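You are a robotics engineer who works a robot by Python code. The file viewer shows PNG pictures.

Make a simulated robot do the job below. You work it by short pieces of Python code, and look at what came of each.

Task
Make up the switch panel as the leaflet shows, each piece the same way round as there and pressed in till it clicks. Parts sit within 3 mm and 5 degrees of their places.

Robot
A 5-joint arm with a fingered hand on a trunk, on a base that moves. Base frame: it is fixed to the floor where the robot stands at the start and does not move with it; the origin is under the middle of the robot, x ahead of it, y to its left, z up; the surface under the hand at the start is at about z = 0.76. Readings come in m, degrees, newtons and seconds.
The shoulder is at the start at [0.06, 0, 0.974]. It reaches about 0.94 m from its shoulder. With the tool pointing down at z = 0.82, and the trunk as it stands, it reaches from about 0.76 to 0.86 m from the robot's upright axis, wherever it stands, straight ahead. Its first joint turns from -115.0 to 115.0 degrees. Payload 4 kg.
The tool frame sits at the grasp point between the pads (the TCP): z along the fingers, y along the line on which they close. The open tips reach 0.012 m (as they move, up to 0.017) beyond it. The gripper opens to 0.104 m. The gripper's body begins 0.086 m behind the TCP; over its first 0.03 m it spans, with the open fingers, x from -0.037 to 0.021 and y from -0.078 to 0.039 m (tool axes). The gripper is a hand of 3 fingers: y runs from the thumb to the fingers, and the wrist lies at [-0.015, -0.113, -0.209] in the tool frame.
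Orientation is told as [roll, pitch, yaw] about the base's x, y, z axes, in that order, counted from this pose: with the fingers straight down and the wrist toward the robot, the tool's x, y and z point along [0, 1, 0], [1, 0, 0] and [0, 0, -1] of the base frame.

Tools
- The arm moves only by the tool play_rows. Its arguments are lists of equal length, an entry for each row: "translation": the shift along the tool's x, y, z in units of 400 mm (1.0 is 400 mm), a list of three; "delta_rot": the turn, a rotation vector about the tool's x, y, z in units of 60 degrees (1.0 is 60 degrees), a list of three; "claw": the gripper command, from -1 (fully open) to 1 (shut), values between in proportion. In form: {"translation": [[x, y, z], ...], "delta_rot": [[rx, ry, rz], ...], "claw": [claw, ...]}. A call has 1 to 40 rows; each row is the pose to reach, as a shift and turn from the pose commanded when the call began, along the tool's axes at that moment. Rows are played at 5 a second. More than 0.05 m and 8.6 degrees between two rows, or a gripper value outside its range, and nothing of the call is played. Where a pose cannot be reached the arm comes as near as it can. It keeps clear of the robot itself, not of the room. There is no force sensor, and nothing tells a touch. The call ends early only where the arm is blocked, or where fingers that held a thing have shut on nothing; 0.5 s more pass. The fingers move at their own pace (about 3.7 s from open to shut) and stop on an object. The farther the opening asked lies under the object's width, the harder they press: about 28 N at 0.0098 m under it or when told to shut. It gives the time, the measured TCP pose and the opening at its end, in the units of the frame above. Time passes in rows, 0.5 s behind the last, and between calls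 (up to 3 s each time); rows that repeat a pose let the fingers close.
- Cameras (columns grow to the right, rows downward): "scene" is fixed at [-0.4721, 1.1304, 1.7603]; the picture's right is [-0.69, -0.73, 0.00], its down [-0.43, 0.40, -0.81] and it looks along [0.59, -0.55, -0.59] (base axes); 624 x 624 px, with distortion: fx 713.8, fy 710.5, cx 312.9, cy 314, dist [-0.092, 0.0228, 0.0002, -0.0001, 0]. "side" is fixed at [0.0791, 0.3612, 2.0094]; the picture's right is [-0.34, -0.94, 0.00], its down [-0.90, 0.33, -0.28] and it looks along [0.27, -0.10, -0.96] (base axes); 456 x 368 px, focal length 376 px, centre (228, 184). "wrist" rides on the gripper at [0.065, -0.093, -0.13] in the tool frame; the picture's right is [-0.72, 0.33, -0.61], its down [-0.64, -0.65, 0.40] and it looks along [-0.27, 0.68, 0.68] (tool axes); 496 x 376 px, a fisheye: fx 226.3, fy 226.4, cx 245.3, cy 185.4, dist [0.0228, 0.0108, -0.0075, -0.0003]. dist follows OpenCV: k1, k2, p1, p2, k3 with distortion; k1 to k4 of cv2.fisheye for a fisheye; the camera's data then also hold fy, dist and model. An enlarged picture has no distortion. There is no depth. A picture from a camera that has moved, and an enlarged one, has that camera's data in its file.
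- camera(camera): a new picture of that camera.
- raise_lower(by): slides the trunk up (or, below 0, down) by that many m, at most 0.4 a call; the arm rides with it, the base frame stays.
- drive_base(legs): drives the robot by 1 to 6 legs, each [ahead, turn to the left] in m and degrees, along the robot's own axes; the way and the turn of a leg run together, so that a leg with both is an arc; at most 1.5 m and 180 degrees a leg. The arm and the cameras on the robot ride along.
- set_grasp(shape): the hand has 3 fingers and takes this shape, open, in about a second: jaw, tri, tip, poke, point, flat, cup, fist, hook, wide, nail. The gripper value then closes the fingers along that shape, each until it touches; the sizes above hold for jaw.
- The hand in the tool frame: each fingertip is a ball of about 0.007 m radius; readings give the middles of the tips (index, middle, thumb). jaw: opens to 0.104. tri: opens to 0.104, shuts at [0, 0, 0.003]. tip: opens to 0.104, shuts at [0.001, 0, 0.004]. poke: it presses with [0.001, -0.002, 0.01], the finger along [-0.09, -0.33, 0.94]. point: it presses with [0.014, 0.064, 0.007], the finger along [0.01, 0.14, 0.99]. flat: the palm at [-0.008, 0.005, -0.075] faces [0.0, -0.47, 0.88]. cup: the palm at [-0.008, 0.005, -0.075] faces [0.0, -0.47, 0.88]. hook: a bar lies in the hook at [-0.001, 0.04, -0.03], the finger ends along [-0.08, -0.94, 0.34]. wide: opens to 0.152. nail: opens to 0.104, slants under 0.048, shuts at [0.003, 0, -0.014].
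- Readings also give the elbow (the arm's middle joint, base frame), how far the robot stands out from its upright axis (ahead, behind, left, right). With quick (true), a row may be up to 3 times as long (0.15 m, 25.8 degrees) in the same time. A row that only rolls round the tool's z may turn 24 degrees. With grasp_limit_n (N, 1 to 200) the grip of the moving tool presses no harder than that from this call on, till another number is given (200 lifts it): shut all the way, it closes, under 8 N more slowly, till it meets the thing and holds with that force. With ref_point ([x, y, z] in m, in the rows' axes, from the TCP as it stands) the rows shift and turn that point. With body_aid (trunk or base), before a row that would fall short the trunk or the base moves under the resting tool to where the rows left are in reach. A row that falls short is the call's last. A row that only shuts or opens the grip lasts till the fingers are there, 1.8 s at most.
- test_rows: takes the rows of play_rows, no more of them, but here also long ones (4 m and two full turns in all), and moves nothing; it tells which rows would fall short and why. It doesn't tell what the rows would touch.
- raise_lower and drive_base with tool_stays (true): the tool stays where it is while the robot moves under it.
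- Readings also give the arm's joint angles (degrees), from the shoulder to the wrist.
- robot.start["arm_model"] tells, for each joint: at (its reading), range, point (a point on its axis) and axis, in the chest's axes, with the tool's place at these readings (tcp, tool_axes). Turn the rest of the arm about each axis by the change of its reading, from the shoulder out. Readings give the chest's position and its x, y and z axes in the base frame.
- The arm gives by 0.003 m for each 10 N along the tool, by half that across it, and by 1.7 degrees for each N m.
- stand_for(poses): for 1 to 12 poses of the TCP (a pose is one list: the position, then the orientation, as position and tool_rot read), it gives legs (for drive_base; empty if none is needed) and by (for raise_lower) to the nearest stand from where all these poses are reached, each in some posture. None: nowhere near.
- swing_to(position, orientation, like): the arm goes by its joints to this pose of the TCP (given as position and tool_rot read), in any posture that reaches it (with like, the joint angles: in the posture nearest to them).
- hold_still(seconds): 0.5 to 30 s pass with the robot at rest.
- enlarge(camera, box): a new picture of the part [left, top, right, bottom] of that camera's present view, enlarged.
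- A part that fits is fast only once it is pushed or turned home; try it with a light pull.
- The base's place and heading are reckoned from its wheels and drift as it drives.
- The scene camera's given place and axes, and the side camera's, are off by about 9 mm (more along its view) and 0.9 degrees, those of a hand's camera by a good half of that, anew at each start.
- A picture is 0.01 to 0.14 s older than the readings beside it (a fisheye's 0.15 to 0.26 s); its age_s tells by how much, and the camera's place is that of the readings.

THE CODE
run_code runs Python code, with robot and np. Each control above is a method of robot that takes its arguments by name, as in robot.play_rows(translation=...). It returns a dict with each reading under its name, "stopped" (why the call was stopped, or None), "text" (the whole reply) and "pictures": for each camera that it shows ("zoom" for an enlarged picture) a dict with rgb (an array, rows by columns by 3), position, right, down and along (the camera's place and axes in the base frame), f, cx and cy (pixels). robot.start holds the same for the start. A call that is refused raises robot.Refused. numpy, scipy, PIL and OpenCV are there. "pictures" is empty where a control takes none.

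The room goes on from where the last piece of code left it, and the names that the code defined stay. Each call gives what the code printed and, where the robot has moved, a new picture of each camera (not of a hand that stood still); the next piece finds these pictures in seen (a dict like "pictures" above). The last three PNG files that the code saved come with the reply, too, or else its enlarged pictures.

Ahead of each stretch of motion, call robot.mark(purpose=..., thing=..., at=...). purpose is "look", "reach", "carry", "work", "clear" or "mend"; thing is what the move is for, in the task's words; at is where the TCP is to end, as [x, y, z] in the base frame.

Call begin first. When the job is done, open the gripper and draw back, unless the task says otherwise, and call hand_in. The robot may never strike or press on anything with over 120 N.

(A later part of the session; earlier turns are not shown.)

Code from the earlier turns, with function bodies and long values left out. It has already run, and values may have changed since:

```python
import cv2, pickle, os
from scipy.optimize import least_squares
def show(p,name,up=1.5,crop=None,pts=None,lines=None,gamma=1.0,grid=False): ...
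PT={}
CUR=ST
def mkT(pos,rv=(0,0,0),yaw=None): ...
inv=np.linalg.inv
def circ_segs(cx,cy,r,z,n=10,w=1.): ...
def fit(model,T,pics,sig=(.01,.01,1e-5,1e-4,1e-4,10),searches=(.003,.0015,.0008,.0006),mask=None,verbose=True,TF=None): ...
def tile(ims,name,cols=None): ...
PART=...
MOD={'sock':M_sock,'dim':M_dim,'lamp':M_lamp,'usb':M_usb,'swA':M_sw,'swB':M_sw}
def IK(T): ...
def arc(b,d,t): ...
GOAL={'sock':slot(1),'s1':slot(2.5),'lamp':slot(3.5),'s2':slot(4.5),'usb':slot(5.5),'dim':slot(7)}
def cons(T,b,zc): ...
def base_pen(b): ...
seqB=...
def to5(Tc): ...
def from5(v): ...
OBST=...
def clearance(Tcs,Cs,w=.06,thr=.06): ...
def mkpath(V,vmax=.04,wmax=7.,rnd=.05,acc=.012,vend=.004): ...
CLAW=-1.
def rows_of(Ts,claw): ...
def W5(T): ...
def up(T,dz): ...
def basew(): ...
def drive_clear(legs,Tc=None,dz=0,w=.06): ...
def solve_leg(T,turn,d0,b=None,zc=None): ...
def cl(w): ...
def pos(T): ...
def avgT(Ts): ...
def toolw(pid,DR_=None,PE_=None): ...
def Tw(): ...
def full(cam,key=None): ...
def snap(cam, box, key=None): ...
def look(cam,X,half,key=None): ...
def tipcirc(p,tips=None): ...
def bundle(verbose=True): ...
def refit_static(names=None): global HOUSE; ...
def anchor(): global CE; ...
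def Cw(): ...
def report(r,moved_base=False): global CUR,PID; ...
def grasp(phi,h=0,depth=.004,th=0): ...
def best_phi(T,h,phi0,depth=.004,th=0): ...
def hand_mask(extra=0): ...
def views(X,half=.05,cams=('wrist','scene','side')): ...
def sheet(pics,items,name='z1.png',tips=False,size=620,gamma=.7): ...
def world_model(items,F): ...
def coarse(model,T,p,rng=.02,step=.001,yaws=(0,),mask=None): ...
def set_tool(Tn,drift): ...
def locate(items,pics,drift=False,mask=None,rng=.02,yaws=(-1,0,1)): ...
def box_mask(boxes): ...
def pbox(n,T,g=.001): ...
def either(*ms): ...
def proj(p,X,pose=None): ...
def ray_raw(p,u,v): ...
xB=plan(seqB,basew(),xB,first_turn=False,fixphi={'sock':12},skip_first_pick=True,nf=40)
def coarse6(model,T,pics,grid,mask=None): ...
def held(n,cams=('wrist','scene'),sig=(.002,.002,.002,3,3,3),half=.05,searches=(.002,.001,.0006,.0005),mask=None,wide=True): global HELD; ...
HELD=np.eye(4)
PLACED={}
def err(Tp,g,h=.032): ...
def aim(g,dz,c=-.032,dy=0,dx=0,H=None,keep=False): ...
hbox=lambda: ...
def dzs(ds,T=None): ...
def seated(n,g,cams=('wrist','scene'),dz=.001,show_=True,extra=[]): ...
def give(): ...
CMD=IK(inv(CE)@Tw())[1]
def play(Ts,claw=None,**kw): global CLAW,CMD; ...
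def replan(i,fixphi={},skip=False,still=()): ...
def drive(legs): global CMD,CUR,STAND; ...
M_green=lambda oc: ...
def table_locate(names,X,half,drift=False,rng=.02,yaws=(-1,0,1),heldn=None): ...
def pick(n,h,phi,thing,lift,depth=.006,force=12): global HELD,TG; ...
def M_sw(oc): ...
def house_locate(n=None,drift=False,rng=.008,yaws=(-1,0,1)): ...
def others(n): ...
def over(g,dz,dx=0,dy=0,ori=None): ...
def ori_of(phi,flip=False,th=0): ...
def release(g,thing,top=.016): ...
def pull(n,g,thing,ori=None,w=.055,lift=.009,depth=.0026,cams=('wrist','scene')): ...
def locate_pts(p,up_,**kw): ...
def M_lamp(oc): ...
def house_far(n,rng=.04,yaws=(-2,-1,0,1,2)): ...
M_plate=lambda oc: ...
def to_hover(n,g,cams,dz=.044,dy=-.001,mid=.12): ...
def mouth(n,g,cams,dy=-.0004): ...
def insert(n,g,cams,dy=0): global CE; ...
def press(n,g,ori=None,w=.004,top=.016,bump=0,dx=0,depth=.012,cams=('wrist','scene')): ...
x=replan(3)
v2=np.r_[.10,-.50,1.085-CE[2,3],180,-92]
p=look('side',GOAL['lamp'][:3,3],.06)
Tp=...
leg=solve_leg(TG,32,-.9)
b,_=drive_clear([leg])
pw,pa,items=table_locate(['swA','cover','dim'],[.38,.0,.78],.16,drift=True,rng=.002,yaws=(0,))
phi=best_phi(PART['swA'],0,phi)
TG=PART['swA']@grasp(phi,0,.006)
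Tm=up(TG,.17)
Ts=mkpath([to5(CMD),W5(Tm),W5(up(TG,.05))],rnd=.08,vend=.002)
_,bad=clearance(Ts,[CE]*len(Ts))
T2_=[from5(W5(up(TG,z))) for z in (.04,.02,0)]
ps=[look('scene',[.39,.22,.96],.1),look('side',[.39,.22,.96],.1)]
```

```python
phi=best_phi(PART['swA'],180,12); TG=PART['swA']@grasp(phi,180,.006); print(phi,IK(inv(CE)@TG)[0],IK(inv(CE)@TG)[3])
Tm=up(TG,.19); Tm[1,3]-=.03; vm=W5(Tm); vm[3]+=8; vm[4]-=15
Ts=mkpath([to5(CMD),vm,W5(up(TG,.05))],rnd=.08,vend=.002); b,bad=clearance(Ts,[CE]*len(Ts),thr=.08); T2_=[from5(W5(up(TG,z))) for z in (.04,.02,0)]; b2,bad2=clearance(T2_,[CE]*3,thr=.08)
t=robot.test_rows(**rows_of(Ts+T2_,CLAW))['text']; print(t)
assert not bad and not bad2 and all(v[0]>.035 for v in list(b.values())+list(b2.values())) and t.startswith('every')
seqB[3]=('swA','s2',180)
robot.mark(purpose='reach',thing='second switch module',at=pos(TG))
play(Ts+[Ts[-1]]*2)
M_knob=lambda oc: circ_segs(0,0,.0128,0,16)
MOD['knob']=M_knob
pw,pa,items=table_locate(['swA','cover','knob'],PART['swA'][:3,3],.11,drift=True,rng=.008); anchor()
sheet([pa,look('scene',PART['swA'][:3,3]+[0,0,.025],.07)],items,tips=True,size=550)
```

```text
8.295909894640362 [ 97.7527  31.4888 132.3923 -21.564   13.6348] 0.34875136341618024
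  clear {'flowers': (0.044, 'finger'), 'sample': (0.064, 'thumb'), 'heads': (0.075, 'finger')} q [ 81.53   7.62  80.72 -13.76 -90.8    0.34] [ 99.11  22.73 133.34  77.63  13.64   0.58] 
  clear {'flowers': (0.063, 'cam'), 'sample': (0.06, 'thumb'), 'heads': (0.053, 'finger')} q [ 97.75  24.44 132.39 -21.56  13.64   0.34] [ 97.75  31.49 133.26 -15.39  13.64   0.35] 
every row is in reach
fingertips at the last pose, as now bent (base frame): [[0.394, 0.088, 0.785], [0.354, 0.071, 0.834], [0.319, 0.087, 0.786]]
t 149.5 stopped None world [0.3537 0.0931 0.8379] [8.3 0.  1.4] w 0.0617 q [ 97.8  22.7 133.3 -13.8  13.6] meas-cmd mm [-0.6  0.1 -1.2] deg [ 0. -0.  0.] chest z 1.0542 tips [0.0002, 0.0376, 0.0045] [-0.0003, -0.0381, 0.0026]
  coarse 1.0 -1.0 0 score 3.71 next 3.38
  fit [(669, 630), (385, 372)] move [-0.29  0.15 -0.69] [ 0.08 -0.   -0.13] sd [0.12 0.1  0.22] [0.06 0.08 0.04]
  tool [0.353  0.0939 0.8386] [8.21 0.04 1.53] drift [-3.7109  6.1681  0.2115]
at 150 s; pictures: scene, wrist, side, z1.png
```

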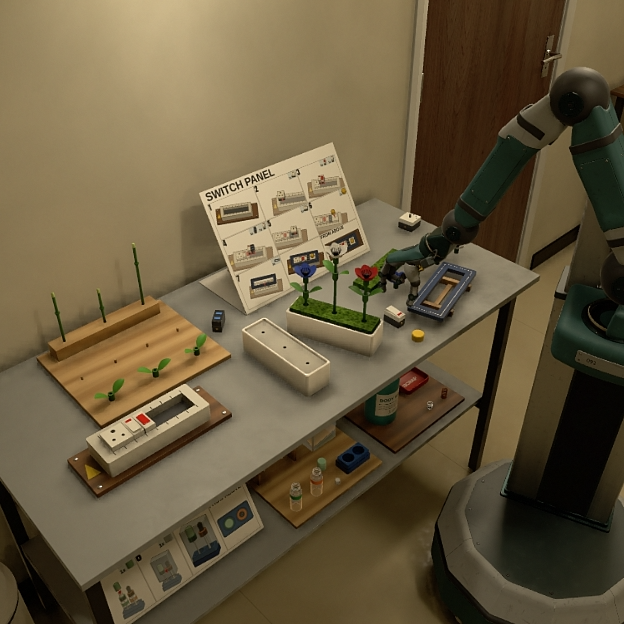

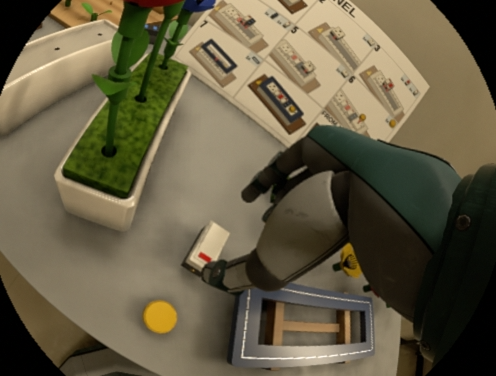

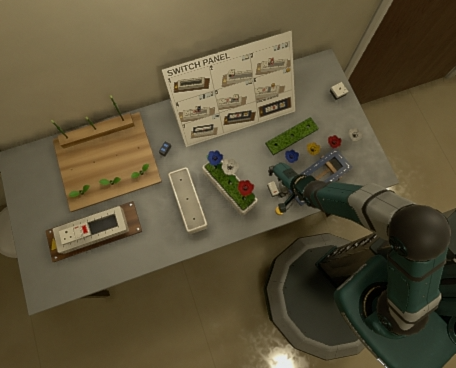

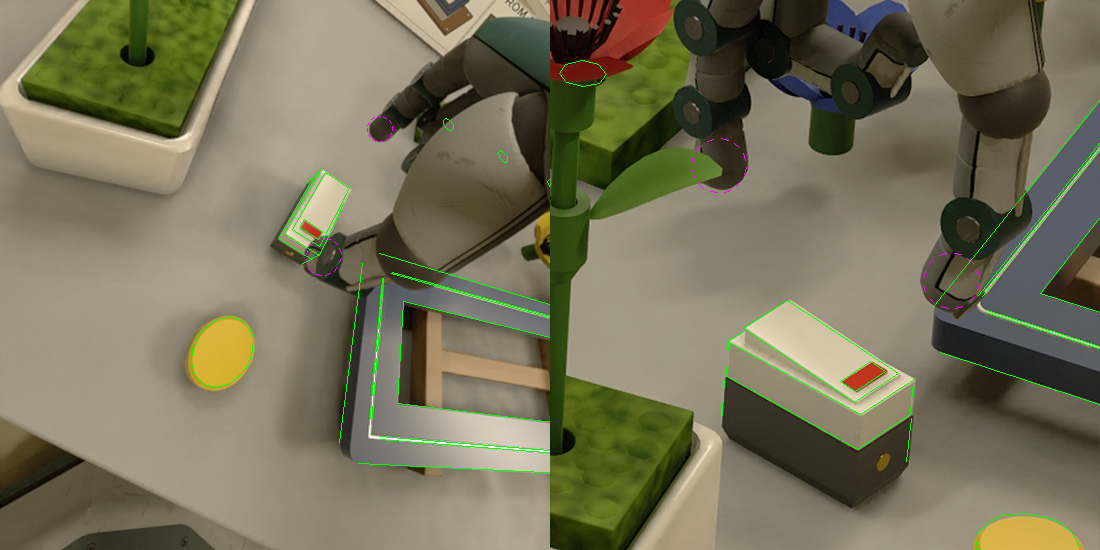

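```python
phi=pick('swA',180,phi,'second switch module',0); assert .034<CUR['gripper_width']<.046
v0=to5(CMD); Tm=up(TG,.22); Tm[1,3]-=.035; vm=W5(Tm); vm[3:]=v0[3:]+[8,-15]
Ts=mkpath([v0,v0+[0,0,.07,0,0],vm,np.r_[0,-.47,1.105-CE[2,3],180,-76]],rnd=.05); b,bad=clearance(Ts,[CE]*len(Ts),thr=.1,w=.045); assert not bad and all(v[0]>.04 for v in b.values())
robot.mark(purpose='carry',thing='second switch module',at=pos(GOAL['s2']@inv(HELD)))
play(Ts+[Ts[-1]])
pw,pa,items=table_locate(['knob','cover','dim'],[.4,-.05,.78],.2); anchor()
Tp,pics=held('swA',cams=('wrist','scene','side'),sig=(.001,.002,.001,3,3,3)); sheet(pics,[(M_sw,Tp)],size=450)
x=replan(3,{'swA':phi},True); print(xB[20:].round(2))
for turn in (-30,-40,-50,x[3]): leg=solve_leg(GOAL['s2']@inv(HELD),round(turn),.6)
drive_clear([leg])
```

```text
phi 8.190684657514968
  clear {'heads': (0.053, 'finger'), 'sample': (0.06, 'thumb')} q [ 97.8   23.87 132.23 -21.44  13.61   0.34] [ 97.89  31.48 133.24 -14.81  13.63   0.35] 
t 152.5 stopped None world [0.3529 0.0931 0.7898] [ 8.1 -0.   1.5] w 0.04 q [ 97.8  31.4 132.3 -21.4  13.5] meas-cmd mm [-1.4  0.2  0.7] deg [ 0.  -0.1 -0.1] chest z 1.0542 tips [0.0008, 0.0245, 0.0039] [-0.0005, -0.029, 0.0035]
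  clear {'flowers': (0.065, 'palm'), 'sample': (0.059, 'thumb'), 'heads': (0.058, 'finger')} q [ 93.58   4.49  82.04 -20.25 -76.     0.35] [100.29  30.06 133.09  79.99  13.62   0.57] 
t 157.6 stopped None world [0.3669 0.0788 1.1056] [-0.1 37.  92.3] w 0.0398 q [ 93.5  17.9  82.1  79.9 -75.8] meas-cmd mm [-0.2  0.9  0.4] deg [-0.1  0.1  0.2] chest z 1.0542 tips [0.0008, 0.0245, 0.0039] [-0.0005, -0.029, 0.0035]
  fit [(853, 768), (803, 778)] move [-0.52  0.16 -0.35] [ 0.08 -0.   -0.14] sd [0.32 0.34 0.3 ] [0.05 0.05 0.03]
  tool [0.3675 0.0787 1.106 ] [-0.12 37.06 92.44] drift [-3.7109  6.1681  0.2115]
  coarse6 [0. 0. 0. 0. 0. 0.] 7.38
  fit [(59, 33), (90, 74), (61, 55)] move [ 0.67 -0.31 -0.87] [-0.72  0.19  0.31] sd [0.09 0.09 0.2 ] [0.4  0.44 0.2 ]
  part pos [0.366 0.078 1.108] rpy [  7.34 -36.92 -87.15] | in hand pos [ 0.0015 -0.0017 -0.0012] rpy [-172.53   -0.15  -90.33]
  plan swA [ -0.454 -43.439   0.709 -53.48    9.917] [ 0.02  20.797 -0.194 20.648 16.549]
[   0.02   20.8    -0.19   20.65   16.55   -0.2   -37.4    -0.03    5.51   35.     -0.28    8.12    0.07    6.62    0.     -0.23    4.64    0.92
   -1.46   -5.85    0.33 -107.75]
  leg 0.663 -30 -> [-0.132   0.5699 80.0855] e,dist,q1 [ 0.     0.665 70.762] pen [0.     0.0007 0.     0.    ]
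  leg 0.68 -40 -> [-0.0749  0.5836 70.0855] e,dist,q1 [ 0.     0.597 60.762] pen [0 0 0 0]
  leg 0.707 -50 -> [-0.0152  0.5994 60.0855] e,dist,q1 [-0.     0.527 50.762] pen [0 0 0 0]
  leg 0.717 -53 -> [ 0.0034  0.6045 57.0855] e,dist,q1 [ 0.     0.506 47.762] pen [0 0 0 0]
  ends [ 0.0034  0.6045 57.0855]
  clear {} q [ 93.58  17.97  82.04  79.99 -76.     0.57] [ 93.58  17.97  82.04  79.99 -76.     0.57]
at 158 s; pictures: scene, wrist, side, z1.png
```

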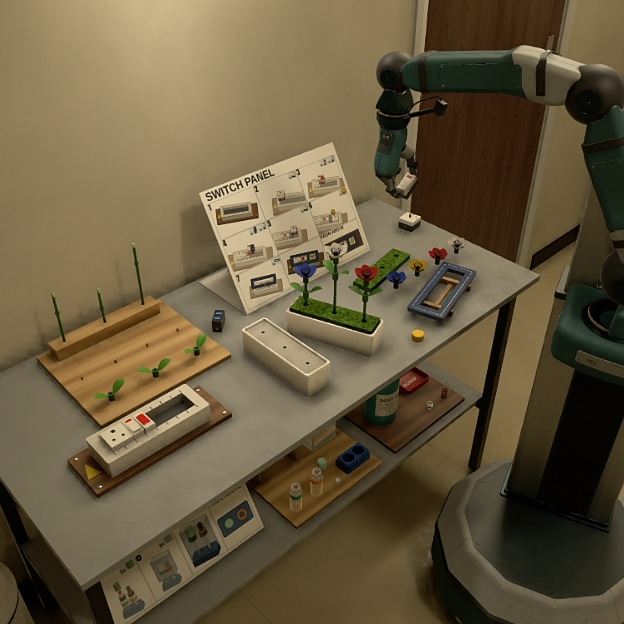

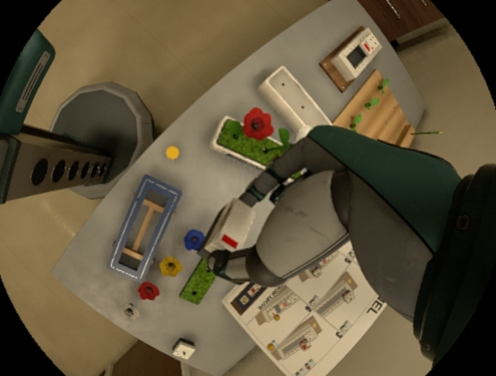

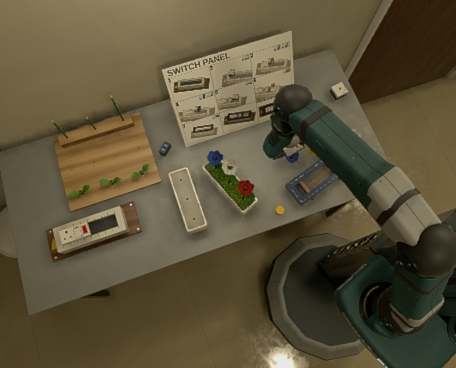

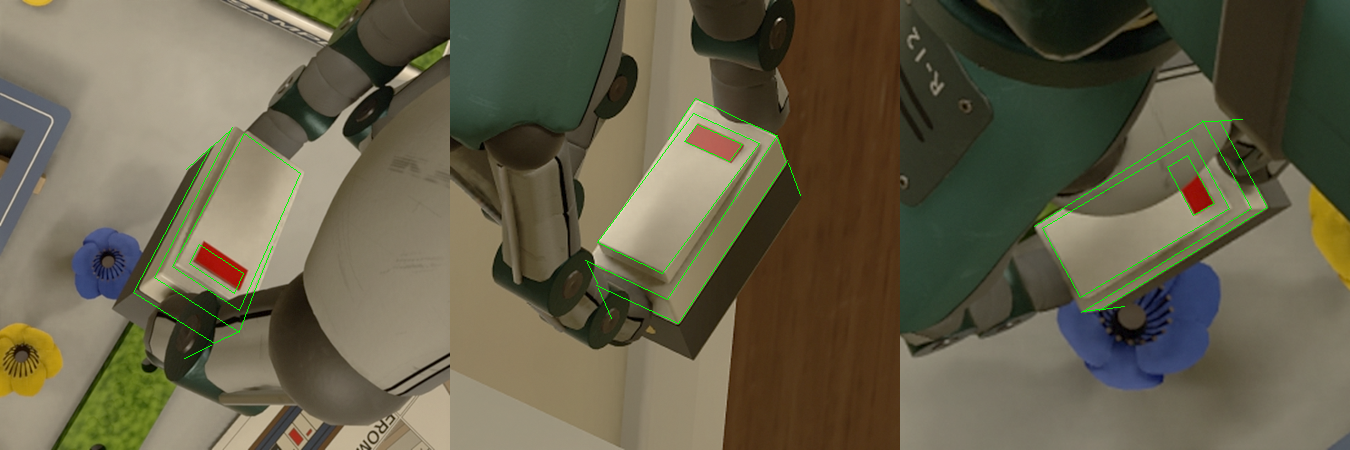

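```python
def two_legs(T,xe,he,d0,t0,eps=0,verbose=True):
    b=basew(); zc=CE[2,3]
    def legs_(x): return [[x[0]/2,x[1]],[x[0]/2,he-b[2]-x[1]]]
    def end(x):
        e=b
        for l in legs_(x): e=arc(e,*l)
        return e
    s=least_squares(lambda x:[cons(T,end(x),zc)[0]-eps,(end(x)[0]-xe)*100],[d0,t0]); L=legs_(s.x); e=b; pen=[]
    for d,t in L:
        pen+=[base_pen(arc(e,d*k,t*k)) for k in np.linspace(0,1,12)]; e=arc(e,d,t)
    print('  legs',np.round(L,3).tolist(),'->',e,np.round(cons(T,e,zc),3),'pen',np.max(pen,0)); return L,e
legs,e=two_legs(GOAL['s2']@inv(HELD),.04,79,.7,-45,eps=-.5)
for ph in (17,19,21): print(ph,np.round(cons(PART['usb']@grasp(ph),e,1.054),3))
l=solve_leg(GOAL['usb']@grasp(18),0,-.2,b=e); e2=arc(e,*l); l=solve_leg(PART['dim']@grasp(37),-18,-.15,b=e2); e3=arc(e2,*l); solve_leg(GOAL['dim']@grasp(37),0,-.03,b=e3)
b,_=drive_clear(legs); assert all(v[0]>.05 for v in b.values())
drive(legs)
house_far('swA',rng=.03); print(IK(inv(CE)@GOAL['s2']@inv(HELD))[::2])
```

```text
legs [[0.351, -43.548], [0.351, 12.463]] -> [ 0.04    0.5942 79.    ] [-0.5    0.491 69.176] pen [0 0 0 0]
17 [  0.16    0.493 106.261]
19 [  3.08    0.491 107.02 ]
21 [  5.903   0.49  107.775]
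  leg -0.184 0 -> [ 0.0048  0.4132 79.    ] e,dist,q1 [ 0.     0.319 56.903] pen [0 0 0 0]
  leg -0.196 -18 -> [-0.062   0.2296 61.    ] e,dist,q1 [ -0.      0.69  104.044] pen [0 0 0 0]
  leg -0.115 0 -> [-0.1177  0.1292 61.    ] e,dist,q1 [ 0.     0.514 22.587] pen [0 0 0 0]
  ends [ 0.04    0.5942 79.    ]
  clear {} q [ 93.58  17.97  82.04  79.99 -76.     0.57] [ 93.58  17.97  82.04  79.99 -76.     0.57] 
  FK-CMD [ 1.7 -0.1 -0.5]
t 162.1 stopped None world [0.5033 0.5004 1.1048] [-0.2 37.  61.4] w 0.0397 q [ 93.4  17.9  82.2  79.8 -75.7] meas-cmd mm [0. 0. 0.] deg [-0. -0. -0.] chest z 1.0547 tips [0.0012, 0.0263, 0.0041] [0.0009, -0.0292, 0.003]
base [ 0.0413  0.5873 79.1482] [0.0473, 0.5804, 78.9]
  coarse 0.0 -6.0 0 score 4.08 next 3.51
  coarse 2.0 2.0 0.5 score 4.09 next 3.97
  fit [(913, 764), (876, 821)] move [-1.35 -0.15 -0.55] [-0.08 -0.07 -0.37] sd [0.44 0.33 0.32] [0.06 0.08 0.05]
  tool [0.5027 0.5046 1.1054] [-0.04 36.96 61.3 ] drift [-5.4411 11.4385  0.0861]
[ 0.0408  0.5925 79.0229]
(array([  68.7188,   40.4731,  103.0614,   73.8801, -166.8412]), np.float64(0.5583102356143158))
at 162 s; pictures: scene, wrist, side, z2.png
```

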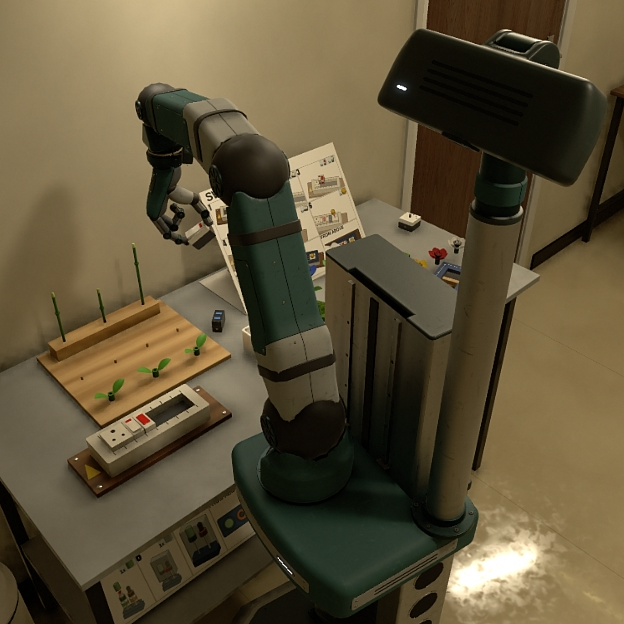

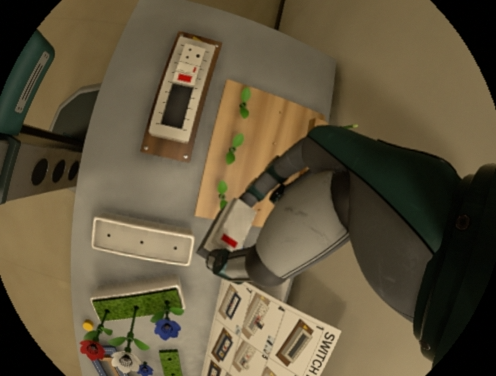

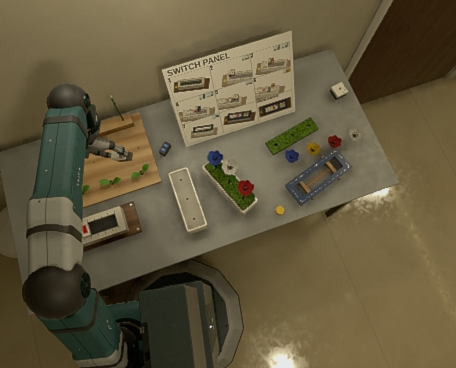

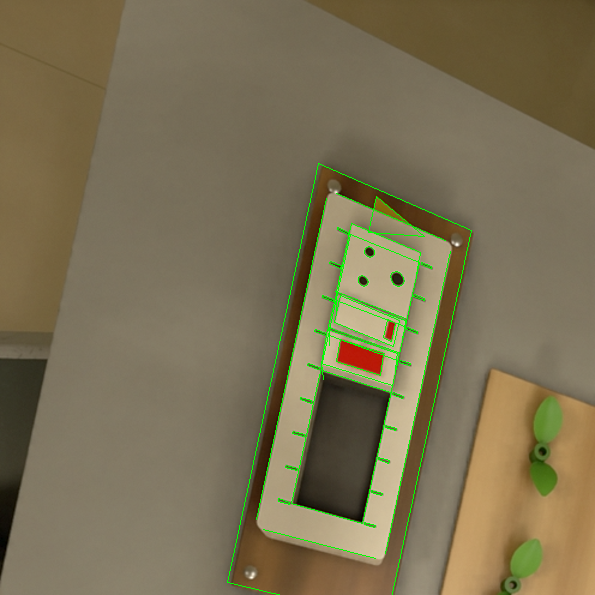

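```python
PLACED['lamp']=seated('lamp','lamp',('scene','wrist'),show_=False)
Ts=mkpath([to5(CMD),aim('s2',.12),aim('s2',.044)],rnd=.06,vend=.002); t=robot.test_rows(**rows_of(Ts,CLAW))['text']; print(t); assert t.startswith('every')
to_hover('swA','s2',('wrist','scene'))
```

```text
coarse6 [ 0.    -0.001  0.     0.     0.     0.   ] 6.47
  fit [(79, 58), (80, 56)] move [-0.19  0.33  0.02] [0.28 0.07 1.82] sd [0.06 0.06 0.07] [0.52 0.25 0.17]
  vs goal: top mm [-0.19 -0.67  0.02] foot xy [-0.23 -0.51] rpy [0.29 0.07 1.82]
every row is in reach
fingertips at the last pose, as now bent (base frame): [[0.402, 0.681, 0.86], [0.43, 0.7, 0.921], [0.457, 0.681, 0.861]]
  clear {} q [  68.76   17.54   82.58   78.94 -166.94    0.49] [ 93.11  35.23 103.25  86.88 -76.75   0.57] 
t 167.3 stopped None world [0.4212 0.6937 0.8639] [  7.8   0.2 179.8] w 0.0399 q [  68.9   35.3  103.3   79.  -167. ] meas-cmd mm [ 0.  -1.1 -0.3] deg [-0.1 -0.  -0.1] chest z 1.0547 tips [0.0012, 0.0263, 0.0041] [0.0, -0.0292, 0.0035]
  coarse 0.0 -2.0 0 score 5.02 next 3.28
  fit [(267, 233), (267, 246)] move [-0.4   0.36 -0.28] [ 0.   -0.01  0.03] sd [0.09 0.09 0.13] [0.06 0.07 0.05]
  tool [0.4216 0.6953 0.8642] [  7.82   0.15 179.82] drift [-5.3464 13.2718  0.0608]
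  coarse6 [-0.002  0.001  0.     0.     0.     0.   ] 6.21
  fit [(69, 61), (39, 32)] move [ 0.43 -0.42 -0.83] [-0.1  -0.51  0.08] sd [0.15 0.07 0.12] [0.49 0.49 0.2 ]
  part pos [0.4217 0.6945 0.8648] rpy [-0.45 -0.47  0.2 ] | in hand pos [ 0.0009 -0.0001 -0.0005] rpy [-172.62    0.37  -90.34]
  vs goal: top mm [-1.17  0.35 43.14] foot xy [-0.91  0.11] rpy [-0.45 -0.47  0.4 ]
at 167 s; pictures: scene, wrist, side, z1.png
```

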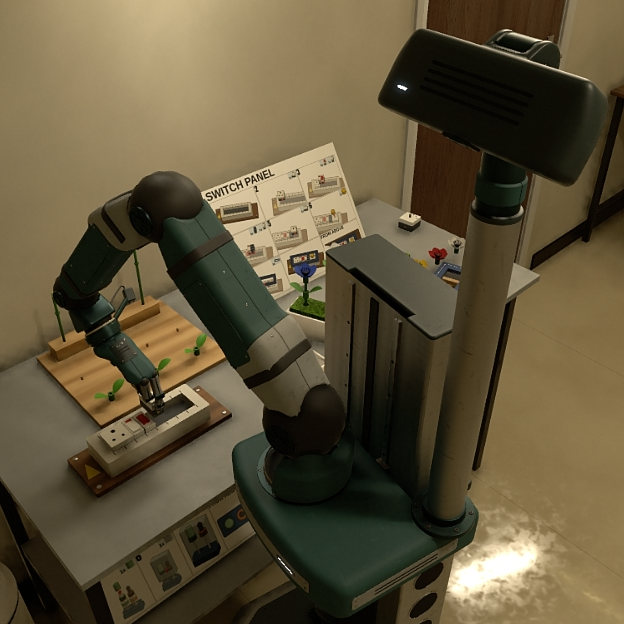

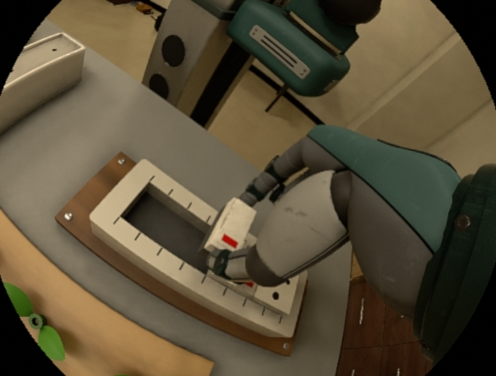

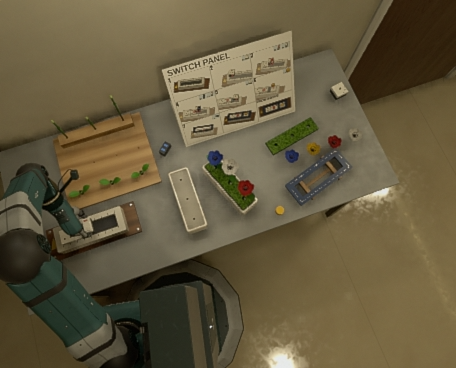

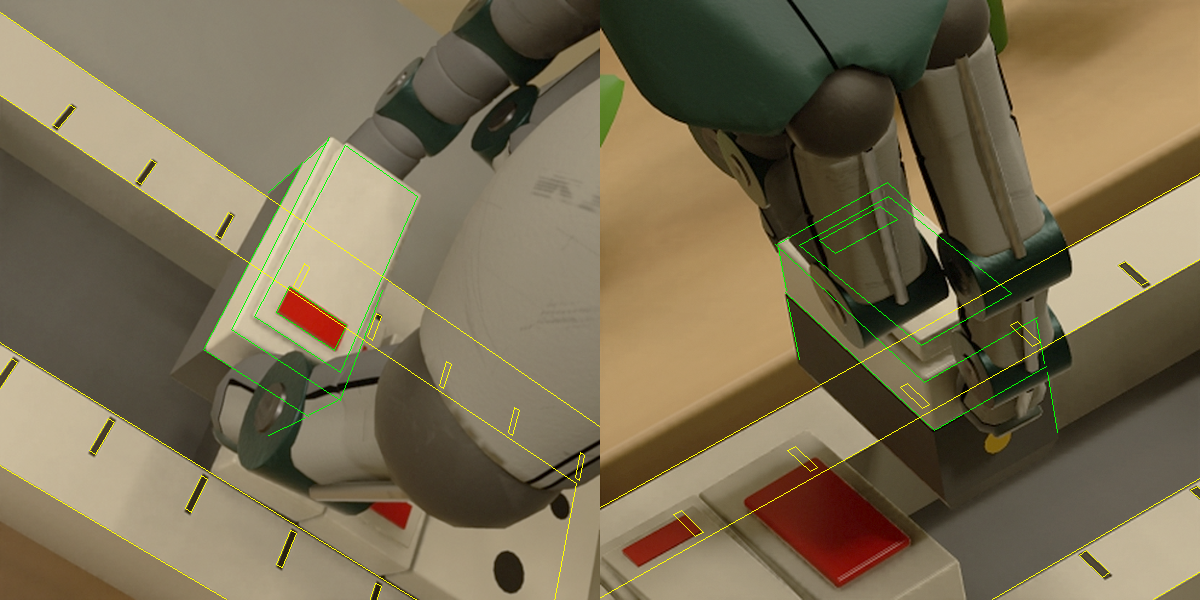

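```python
def insert(n,g,cams,dy0=0,dy=0):
    global CE
    Cn=Tw()@inv(CMD); A=CE@CMD; B=Cn@CMD; M=avgT([A,B]); M[:3,3]=.3*A[:3,3]+.7*B[:3,3]; CE=M@inv(CMD)
    Ts=[from5(aim(g,d,c,dy=dy0+(dy-dy0)*f,keep=True)) for d,c,f in [(.020,-.032,0),(.017,-.032,.3),(.013,-.028,.7),(.009,-.024,1),(.006,-.02,1),(.004,-.02,1),(.0025,-.02,1)]]
    play(Ts+[Ts[-1]]); house_locate(n); give()
    Tp,pics=held(n,cams,sig=(.001,.001,.001,2,1,2),mask=others(n),wide=False); err(Tp,g); sheet(pics,[],size=500)
if mouth('swA','s2',('wrist','scene'),dy=-.0012): insert('swA','s2',('wrist','scene'),-.0007,.0002)
```

```text
t 168.8 stopped None world [0.4227 0.6938 0.8434] [  7.7   0.1 179.7] w 0.0399 q [  69.2   37.7  103.1   76.8 -167.3] meas-cmd mm [-0.1 -0.2 -0.6] deg [ 0.4 -0.   0.1] chest z 1.0547 tips [0.0012, 0.0263, 0.0041] [0.0, -0.0292, 0.0035]
  fit [(246, 219), (246, 232)] move [-0.97 -0.62 -0.86] [-0.02 -0.02 -0.02] sd [0.08 0.07 0.13] [0.06 0.07 0.05]
  tool [0.4237 0.6944 0.8443] [  7.71   0.1  179.69] drift [-5.3464 13.2718  0.0608]
  give mm [0.9 0.4 0.3] about 1 N
  fit [(70, 70), (32, 26)] move [ 0.29 -0.31  0.97] [-0.2   0.78 -0.3 ] sd [0.16 0.08 0.13] [0.5  0.46 0.2 ]
  part pos [0.424  0.6933 0.8459] rpy [-0.53  0.36 -0.22] | in hand pos [ 0.0013 -0.0004 -0.0014] rpy [-172.82   -0.44  -90.15]
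  vs goal: top mm [ 1.15 -0.91 24.25] foot xy [ 0.95 -1.2 ] rpy [-0.53  0.36 -0.02]
t 170.5 stopped None world [0.4221 0.6959 0.8249] [  7.9   0.1 179.9] w 0.0402 q [  68.8   40.   102.9   74.7 -167. ] meas-cmd mm [-0.6  0.2  2.4] deg [ 0.2  0.  -0. ] chest z 1.0539 tips [0.0018, 0.025, 0.0044] [0.0012, -0.029, 0.0037]
  fit [(244, 218), (245, 229)] move [-0.69  0.33 -0.57] [-0.04 -0.01  0.02] sd [0.08 0.06 0.11] [0.06 0.07 0.05]
  tool [0.4228 0.6955 0.8255] [  7.86   0.11 179.85] drift [-5.3464 13.2718  0.0608]
  give mm [ 0.1 -0.2  3. ] about 10 N
  fit [(69, 67), (10, 10)] move [-0.23 -0.63  0.23] [-0.45  0.47  0.94] sd [0.18 0.09 0.23] [0.6  0.63 0.25]
  part pos [0.4229 0.6938 0.8273] rpy [-1.12  0.83  0.87] | in hand pos [ 0.002  -0.0002 -0.0016] rpy [-173.26   -0.79  -91.14]
  vs goal: top mm [ 0.01 -0.37  5.7 ] foot xy [-0.44 -1.  ] rpy [-1.12  0.83  1.07]
at 171 s; pictures: scene, wrist, side, z1.png
```

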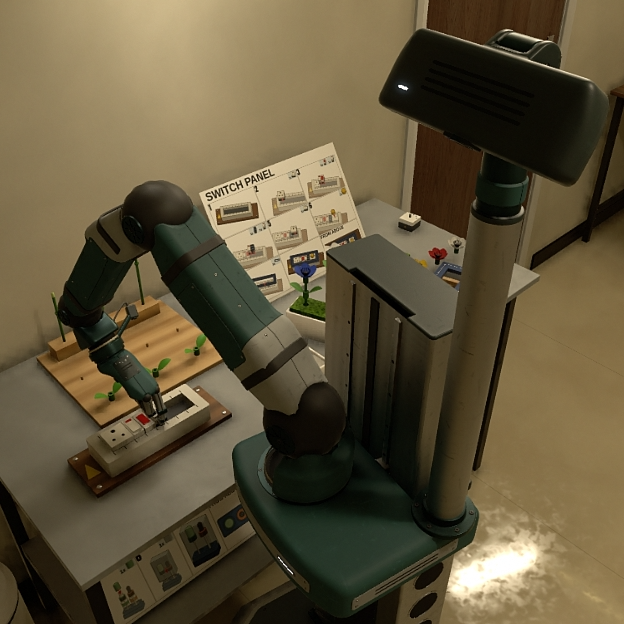

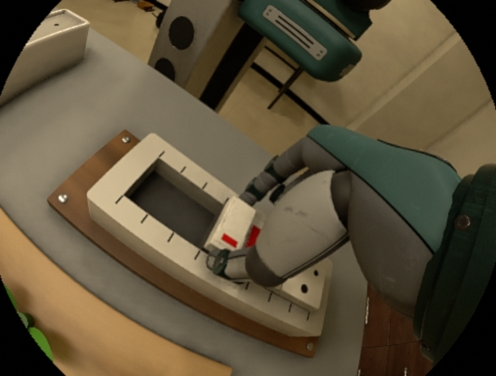

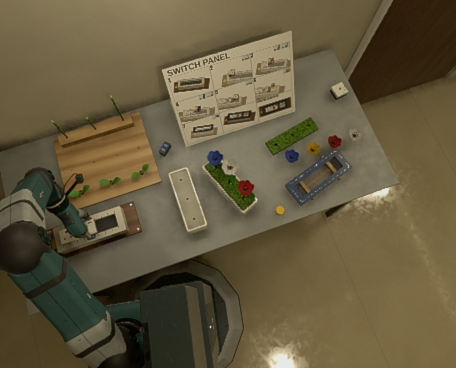

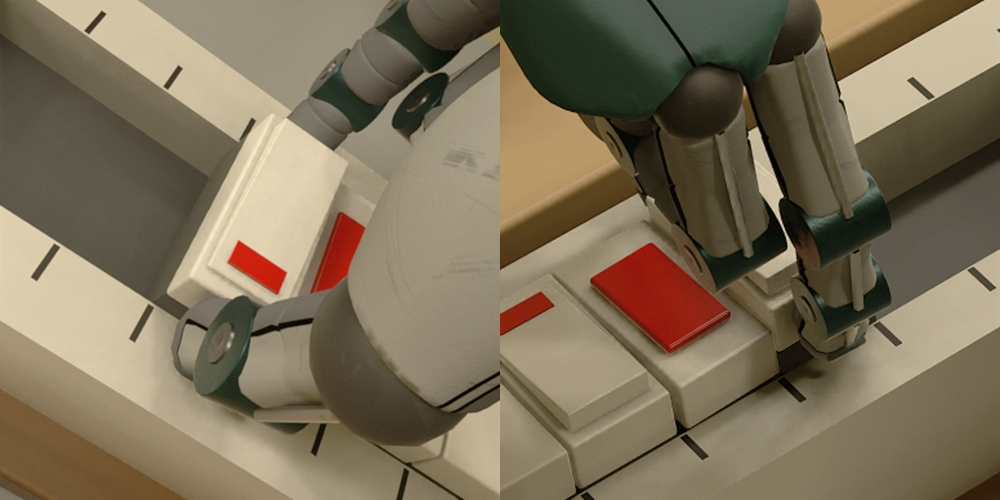

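```python
def press(n,g,ori=None,w=.004,top=.016,bump=0,dx=0,depth=.011,cams=('wrist','scene'),dy0=0,dy1=0):
    o0=to5(CMD)[3:]; ori=o0 if ori is None else ori; k=max(1,int(np.ceil(np.abs(ori-o0).max()/4.5)))
    Ts=[over(g,top,dx*(i+1)/k,dy0,ori=o0+(ori-o0)*(i+1)/k) for i in range(k)]
    if k>1 or dx or dy0: Ts.append(Ts[-1])
    Ts+=[over(g,bump+d,dx,dy0+(dy1-dy0)*f,ori=ori) for d,f in zip(list(np.linspace(.009,-depth,7))+[-depth],[0,0,.3,.7,1,1,1,1])]
    play(Ts,cl(w)); PLACED[n]=GOAL[g]; house_locate(); give(); return seated(n,g,cams)
ORI=to5(CMD)[3:]
release('s2','second switch module')
Tp=press('swA','s2',ORI+[4,0],bump=.0028,dx=.002,dy0=-.002,dy1=.0003); os.replace('z1.png','z2.png')
if (inv(GOAL['s2'])@Tp)[2,3]<.0004: Tp=pull('swA','s2','second switch module',ORI)
```

```text
t 172.5 stopped None world [0.4225 0.6949 0.8476] [  7.8   0.1 179.8] w 0.0561 q [  68.9   37.1  103.2   77.2 -167.1] meas-cmd mm [ 0.6  0.2 -0.4] deg [ 0.2 -0.  -0.1] chest z 1.0538 tips [0.0, 0.0356, 0.004] [-0.0004, -0.0358, 0.0029]
t 174.5 stopped None world [0.4255 0.6957 0.8319] [  8.8  -3.  179.4] w 0.0275 q [  68.9   41.9   99.4   79.6 -166.5] meas-cmd mm [1.3 0.8 8. ] deg [1.  0.2 0.4] chest z 1.0541 tips [-0.0002, 0.0252, 0.0051] [0.003, -0.0223, 0.004]
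  fit [(257, 229), (258, 242)] move [ 0.16  0.41 -0.32] [ 0.02 -0.06  0.04] sd [0.08 0.06 0.11] [0.06 0.07 0.05]
  tool [0.4254 0.6953 0.8323] [  8.79  -3.02 179.36] drift [-5.3464 13.2718  0.0608]
  give mm [1.2 0.3 8.3] about 28 N
  coarse6 [ 0.     -0.001   0.0015  0.      0.      0.    ] 5.35
  fit [(51, 49), (23, 17)] move [0.02 0.28 0.05] [-0.76 -0.05 -0.06] sd [0.21 0.08 0.26] [0.61 0.65 0.27]
  vs goal: top mm [ 0.02 -0.72  1.55] foot xy [ 0.05 -1.14] rpy [-0.76 -0.05 -0.06]
at 175 s; pictures: scene, wrist, side, z2.png
```

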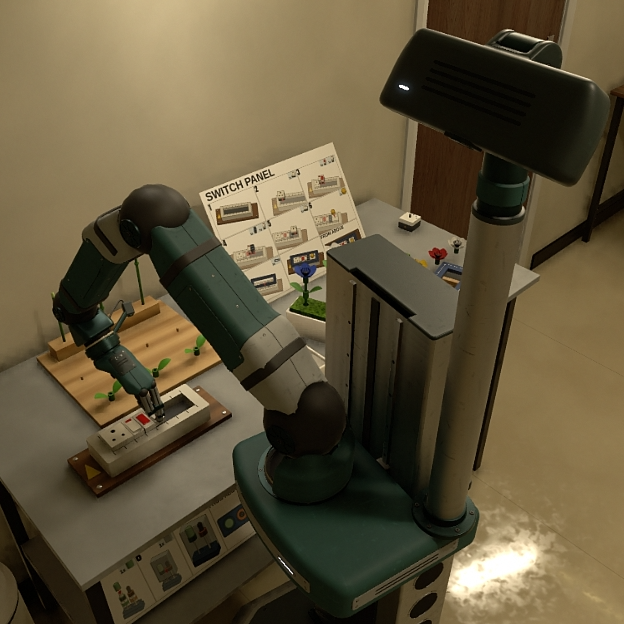

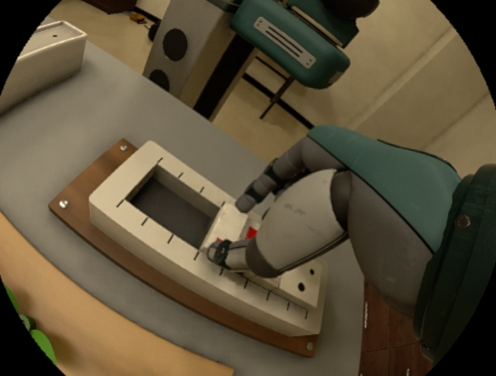

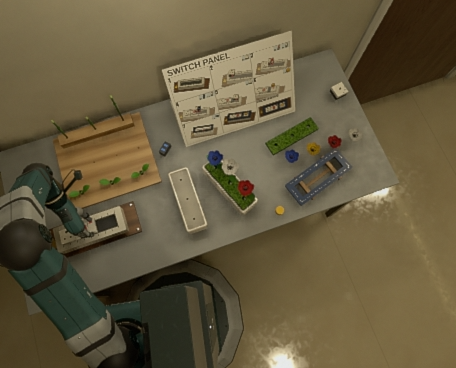

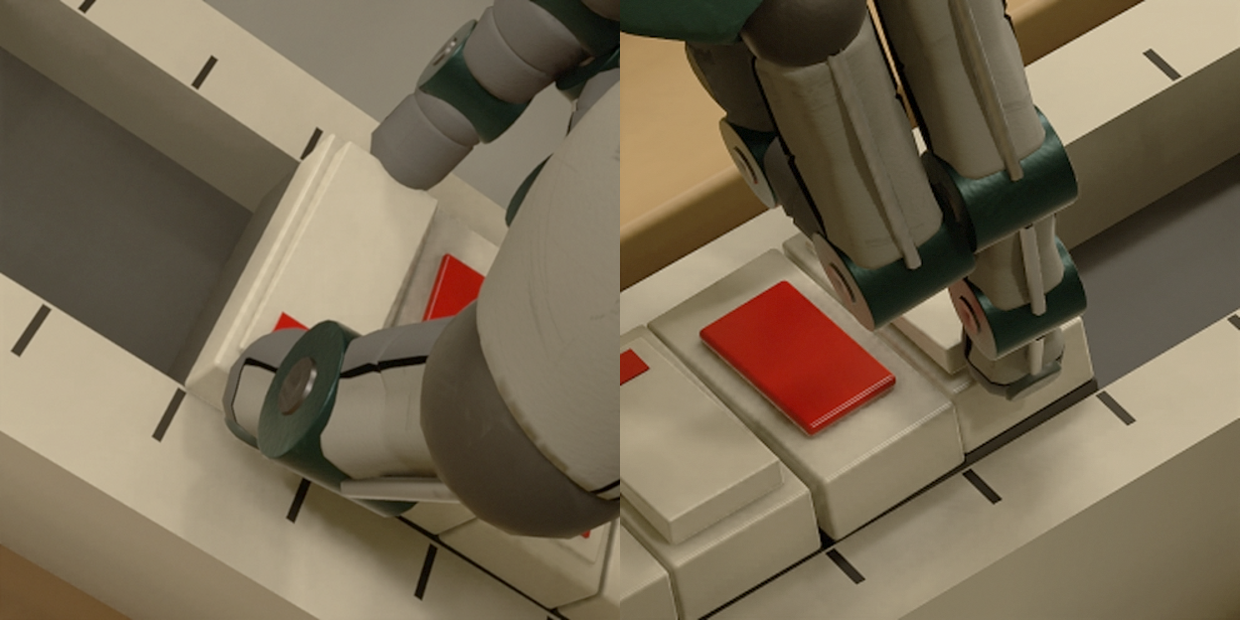

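```python
play(dzs([-.002,-.004,-.0055,-.0055,-.0055])); house_locate(); give(); Tp=seated('swA','s2')
```

```text
t 176.0 stopped None world [0.4242 0.6957 0.83  ] [  8.8  -2.7 179.5] w 0.03 q [  68.6   42.    99.5   79.2 -166.2] meas-cmd mm [-0.2  0.7 11.5] deg [1.2 0.3 0.4] chest z 1.0543 tips [0.0018, 0.0248, 0.0043] [0.0046, -0.0208, 0.0028]
  fit [(257, 226), (257, 242)] move [-0.63 -1.04 -0.16] [-0.01 -0.02  0.05] sd [0.08 0.06 0.11] [0.06 0.07 0.05]
  tool [0.4249 0.6967 0.8301] [  8.83  -2.74 179.43] drift [-5.3464 13.2718  0.0608]
  give mm [ 0.7  1.7 11.7] about 39 N
  coarse6 [ 0.     -0.001   0.0005  0.      0.      0.    ] 5.58
  fit [(53, 48), (25, 21)] move [ 0.1   0.36 -0.48] [-0.59 -0.16  0.23] sd [0.19 0.08 0.25] [0.6  0.8  0.27]
  vs goal: top mm [ 0.1  -0.64  0.02] foot xy [ 0.19 -0.97] rpy [-0.59 -0.16  0.23]
at 176 s; pictures: scene, wrist, side, z1.png
```

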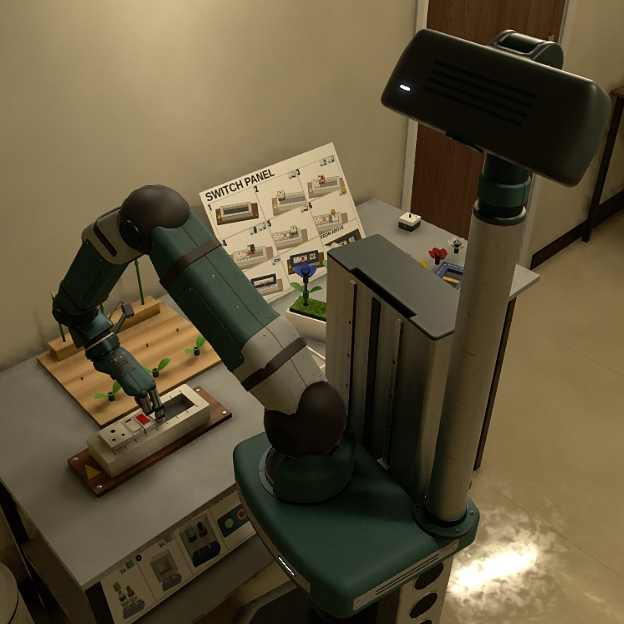

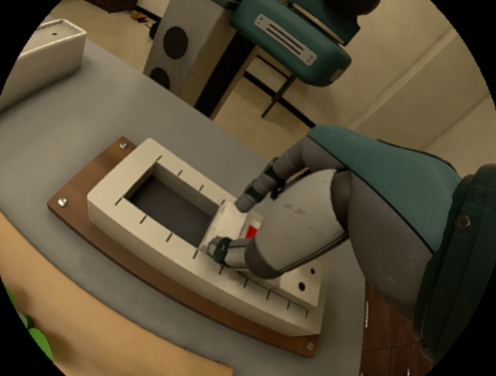

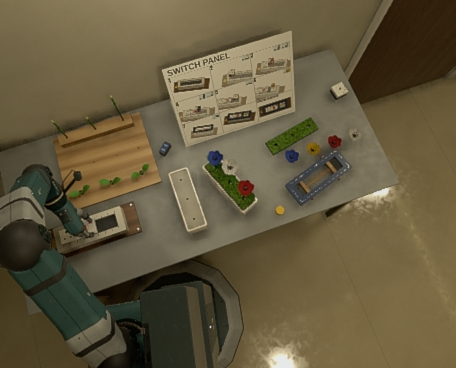

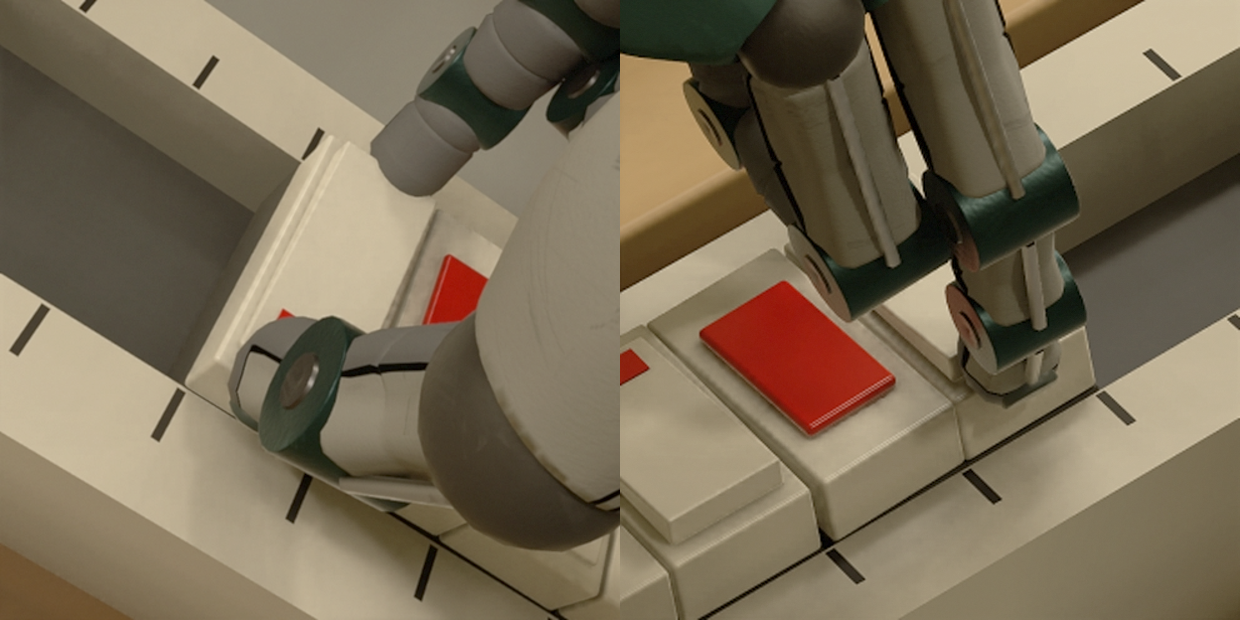

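```python
play(dzs([-.0015,-.003,-.003])); house_locate(); give(); Tp=seated('swA','s2'); os.replace('z1.png','z2.png')
def pull(n,g,thing,ori=None,w=.055,lift=.009,depth=.0026,cams=('wrist','scene')):
    o0=to5(CMD)[3:]; ori=o0 if ori is None else ori; k=max(1,int(np.ceil(np.abs(ori-o0).max()/4.5)))
    robot.mark(purpose='work',thing=thing,at=pos(CE@over(g,-.007-depth,ori=ori)))
    A=dzs([.008,.016])+[over(g,lift,ori=o0+(ori-o0)*(i+1)/k) for i in range(k)]; B=[A[-1]]+[over(g,d,ori=ori) for d in(.002,-.005,-.007-depth,-.007-depth)]
    C=[B[-1]]*2+[over(g,-.007-depth+d,ori=ori) for d in(.0013,.0026,.0026)]
    c0=min(CLAW,cl(CUR['gripper_width']+.004)) if CUR['gripper_width']>.02 else CLAW
    play(A+B+C,[c0]*len(A)+[cl(w)]*len(B)+[1]*5,grasp_limit_n=9)
    house_locate(); give(); return seated(n,g,cams)
if (inv(GOAL['s2'])@Tp)[2,3]<.0003: Tp=pull('swA','s2','second switch module',ORI)
```

```text
t 176.7 stopped None world [0.4241 0.6961 0.83  ] [  8.8  -2.4 179.4] w 0.0301 q [  68.7   41.9   99.7   78.9 -166.3] meas-cmd mm [-0.4  1.1 14.5] deg [1.5 0.2 0.5] chest z 1.0544 tips [0.0018, 0.0248, 0.0043] [0.0046, -0.0208, 0.0028]
  fit [(258, 226), (258, 242)] move [-0.73 -0.28 -0.05] [ 0.02 -0.06 -0.01] sd [0.08 0.06 0.11] [0.06 0.07 0.05]
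  tool [0.4248 0.6964 0.83  ] [  8.77  -2.48 179.4 ] drift [-5.3464 13.2718  0.0608]
  give mm [ 0.7  1.4 14.6] about 49 N
  coarse6 [ 0.    -0.001  0.     0.     0.     0.   ] 5.49
  fit [(52, 47), (25, 24)] move [ 0.07  0.27 -0.2 ] [-0.29 -0.16  0.25] sd [0.19 0.08 0.24] [0.61 0.78 0.27]
  vs goal: top mm [ 0.07 -0.73 -0.2 ] foot xy [ 0.16 -0.89] rpy [-0.3  -0.16  0.25]
t 180.8 stopped None world [0.4215 0.6938 0.823 ] [  7.9  -0.  179.6] w 0.0379 q [  69.1   40.1  103.2   74.4 -167. ] meas-cmd mm [-0.4 -0.9 -2.1] deg [-0.   0.1  0.1] chest z 1.0537 tips [-0.0002, 0.0253, 0.0045] [-0.0005, -0.0305, 0.0031]
  fit [(257, 221), (258, 239)] move [-0.15 -0.25  0.2 ] [-0.02  0.01  0.02] sd [0.07 0.06 0.11] [0.06 0.07 0.05]
  tool [0.4217 0.694  0.8228] [  7.91  -0.04 179.54] drift [-5.3464 13.2718  0.0608]
  give mm [-0.3 -0.6 -2.3] about -8 N
  coarse6 [ 0.     -0.001  -0.0005  0.      0.      0.    ] 5.0
  fit [(65, 64), (17, 17)] move [0.11 0.23 0.16] [-0.17  0.05  0.4 ] sd [0.13 0.08 0.19] [0.59 0.54 0.26]
  vs goal: top mm [ 0.11 -0.77 -0.34] foot xy [ 0.09 -0.87] rpy [-0.17  0.05  0.4 ]
at 181 s; pictures: scene, wrist, side, z2.png, z1.png
```

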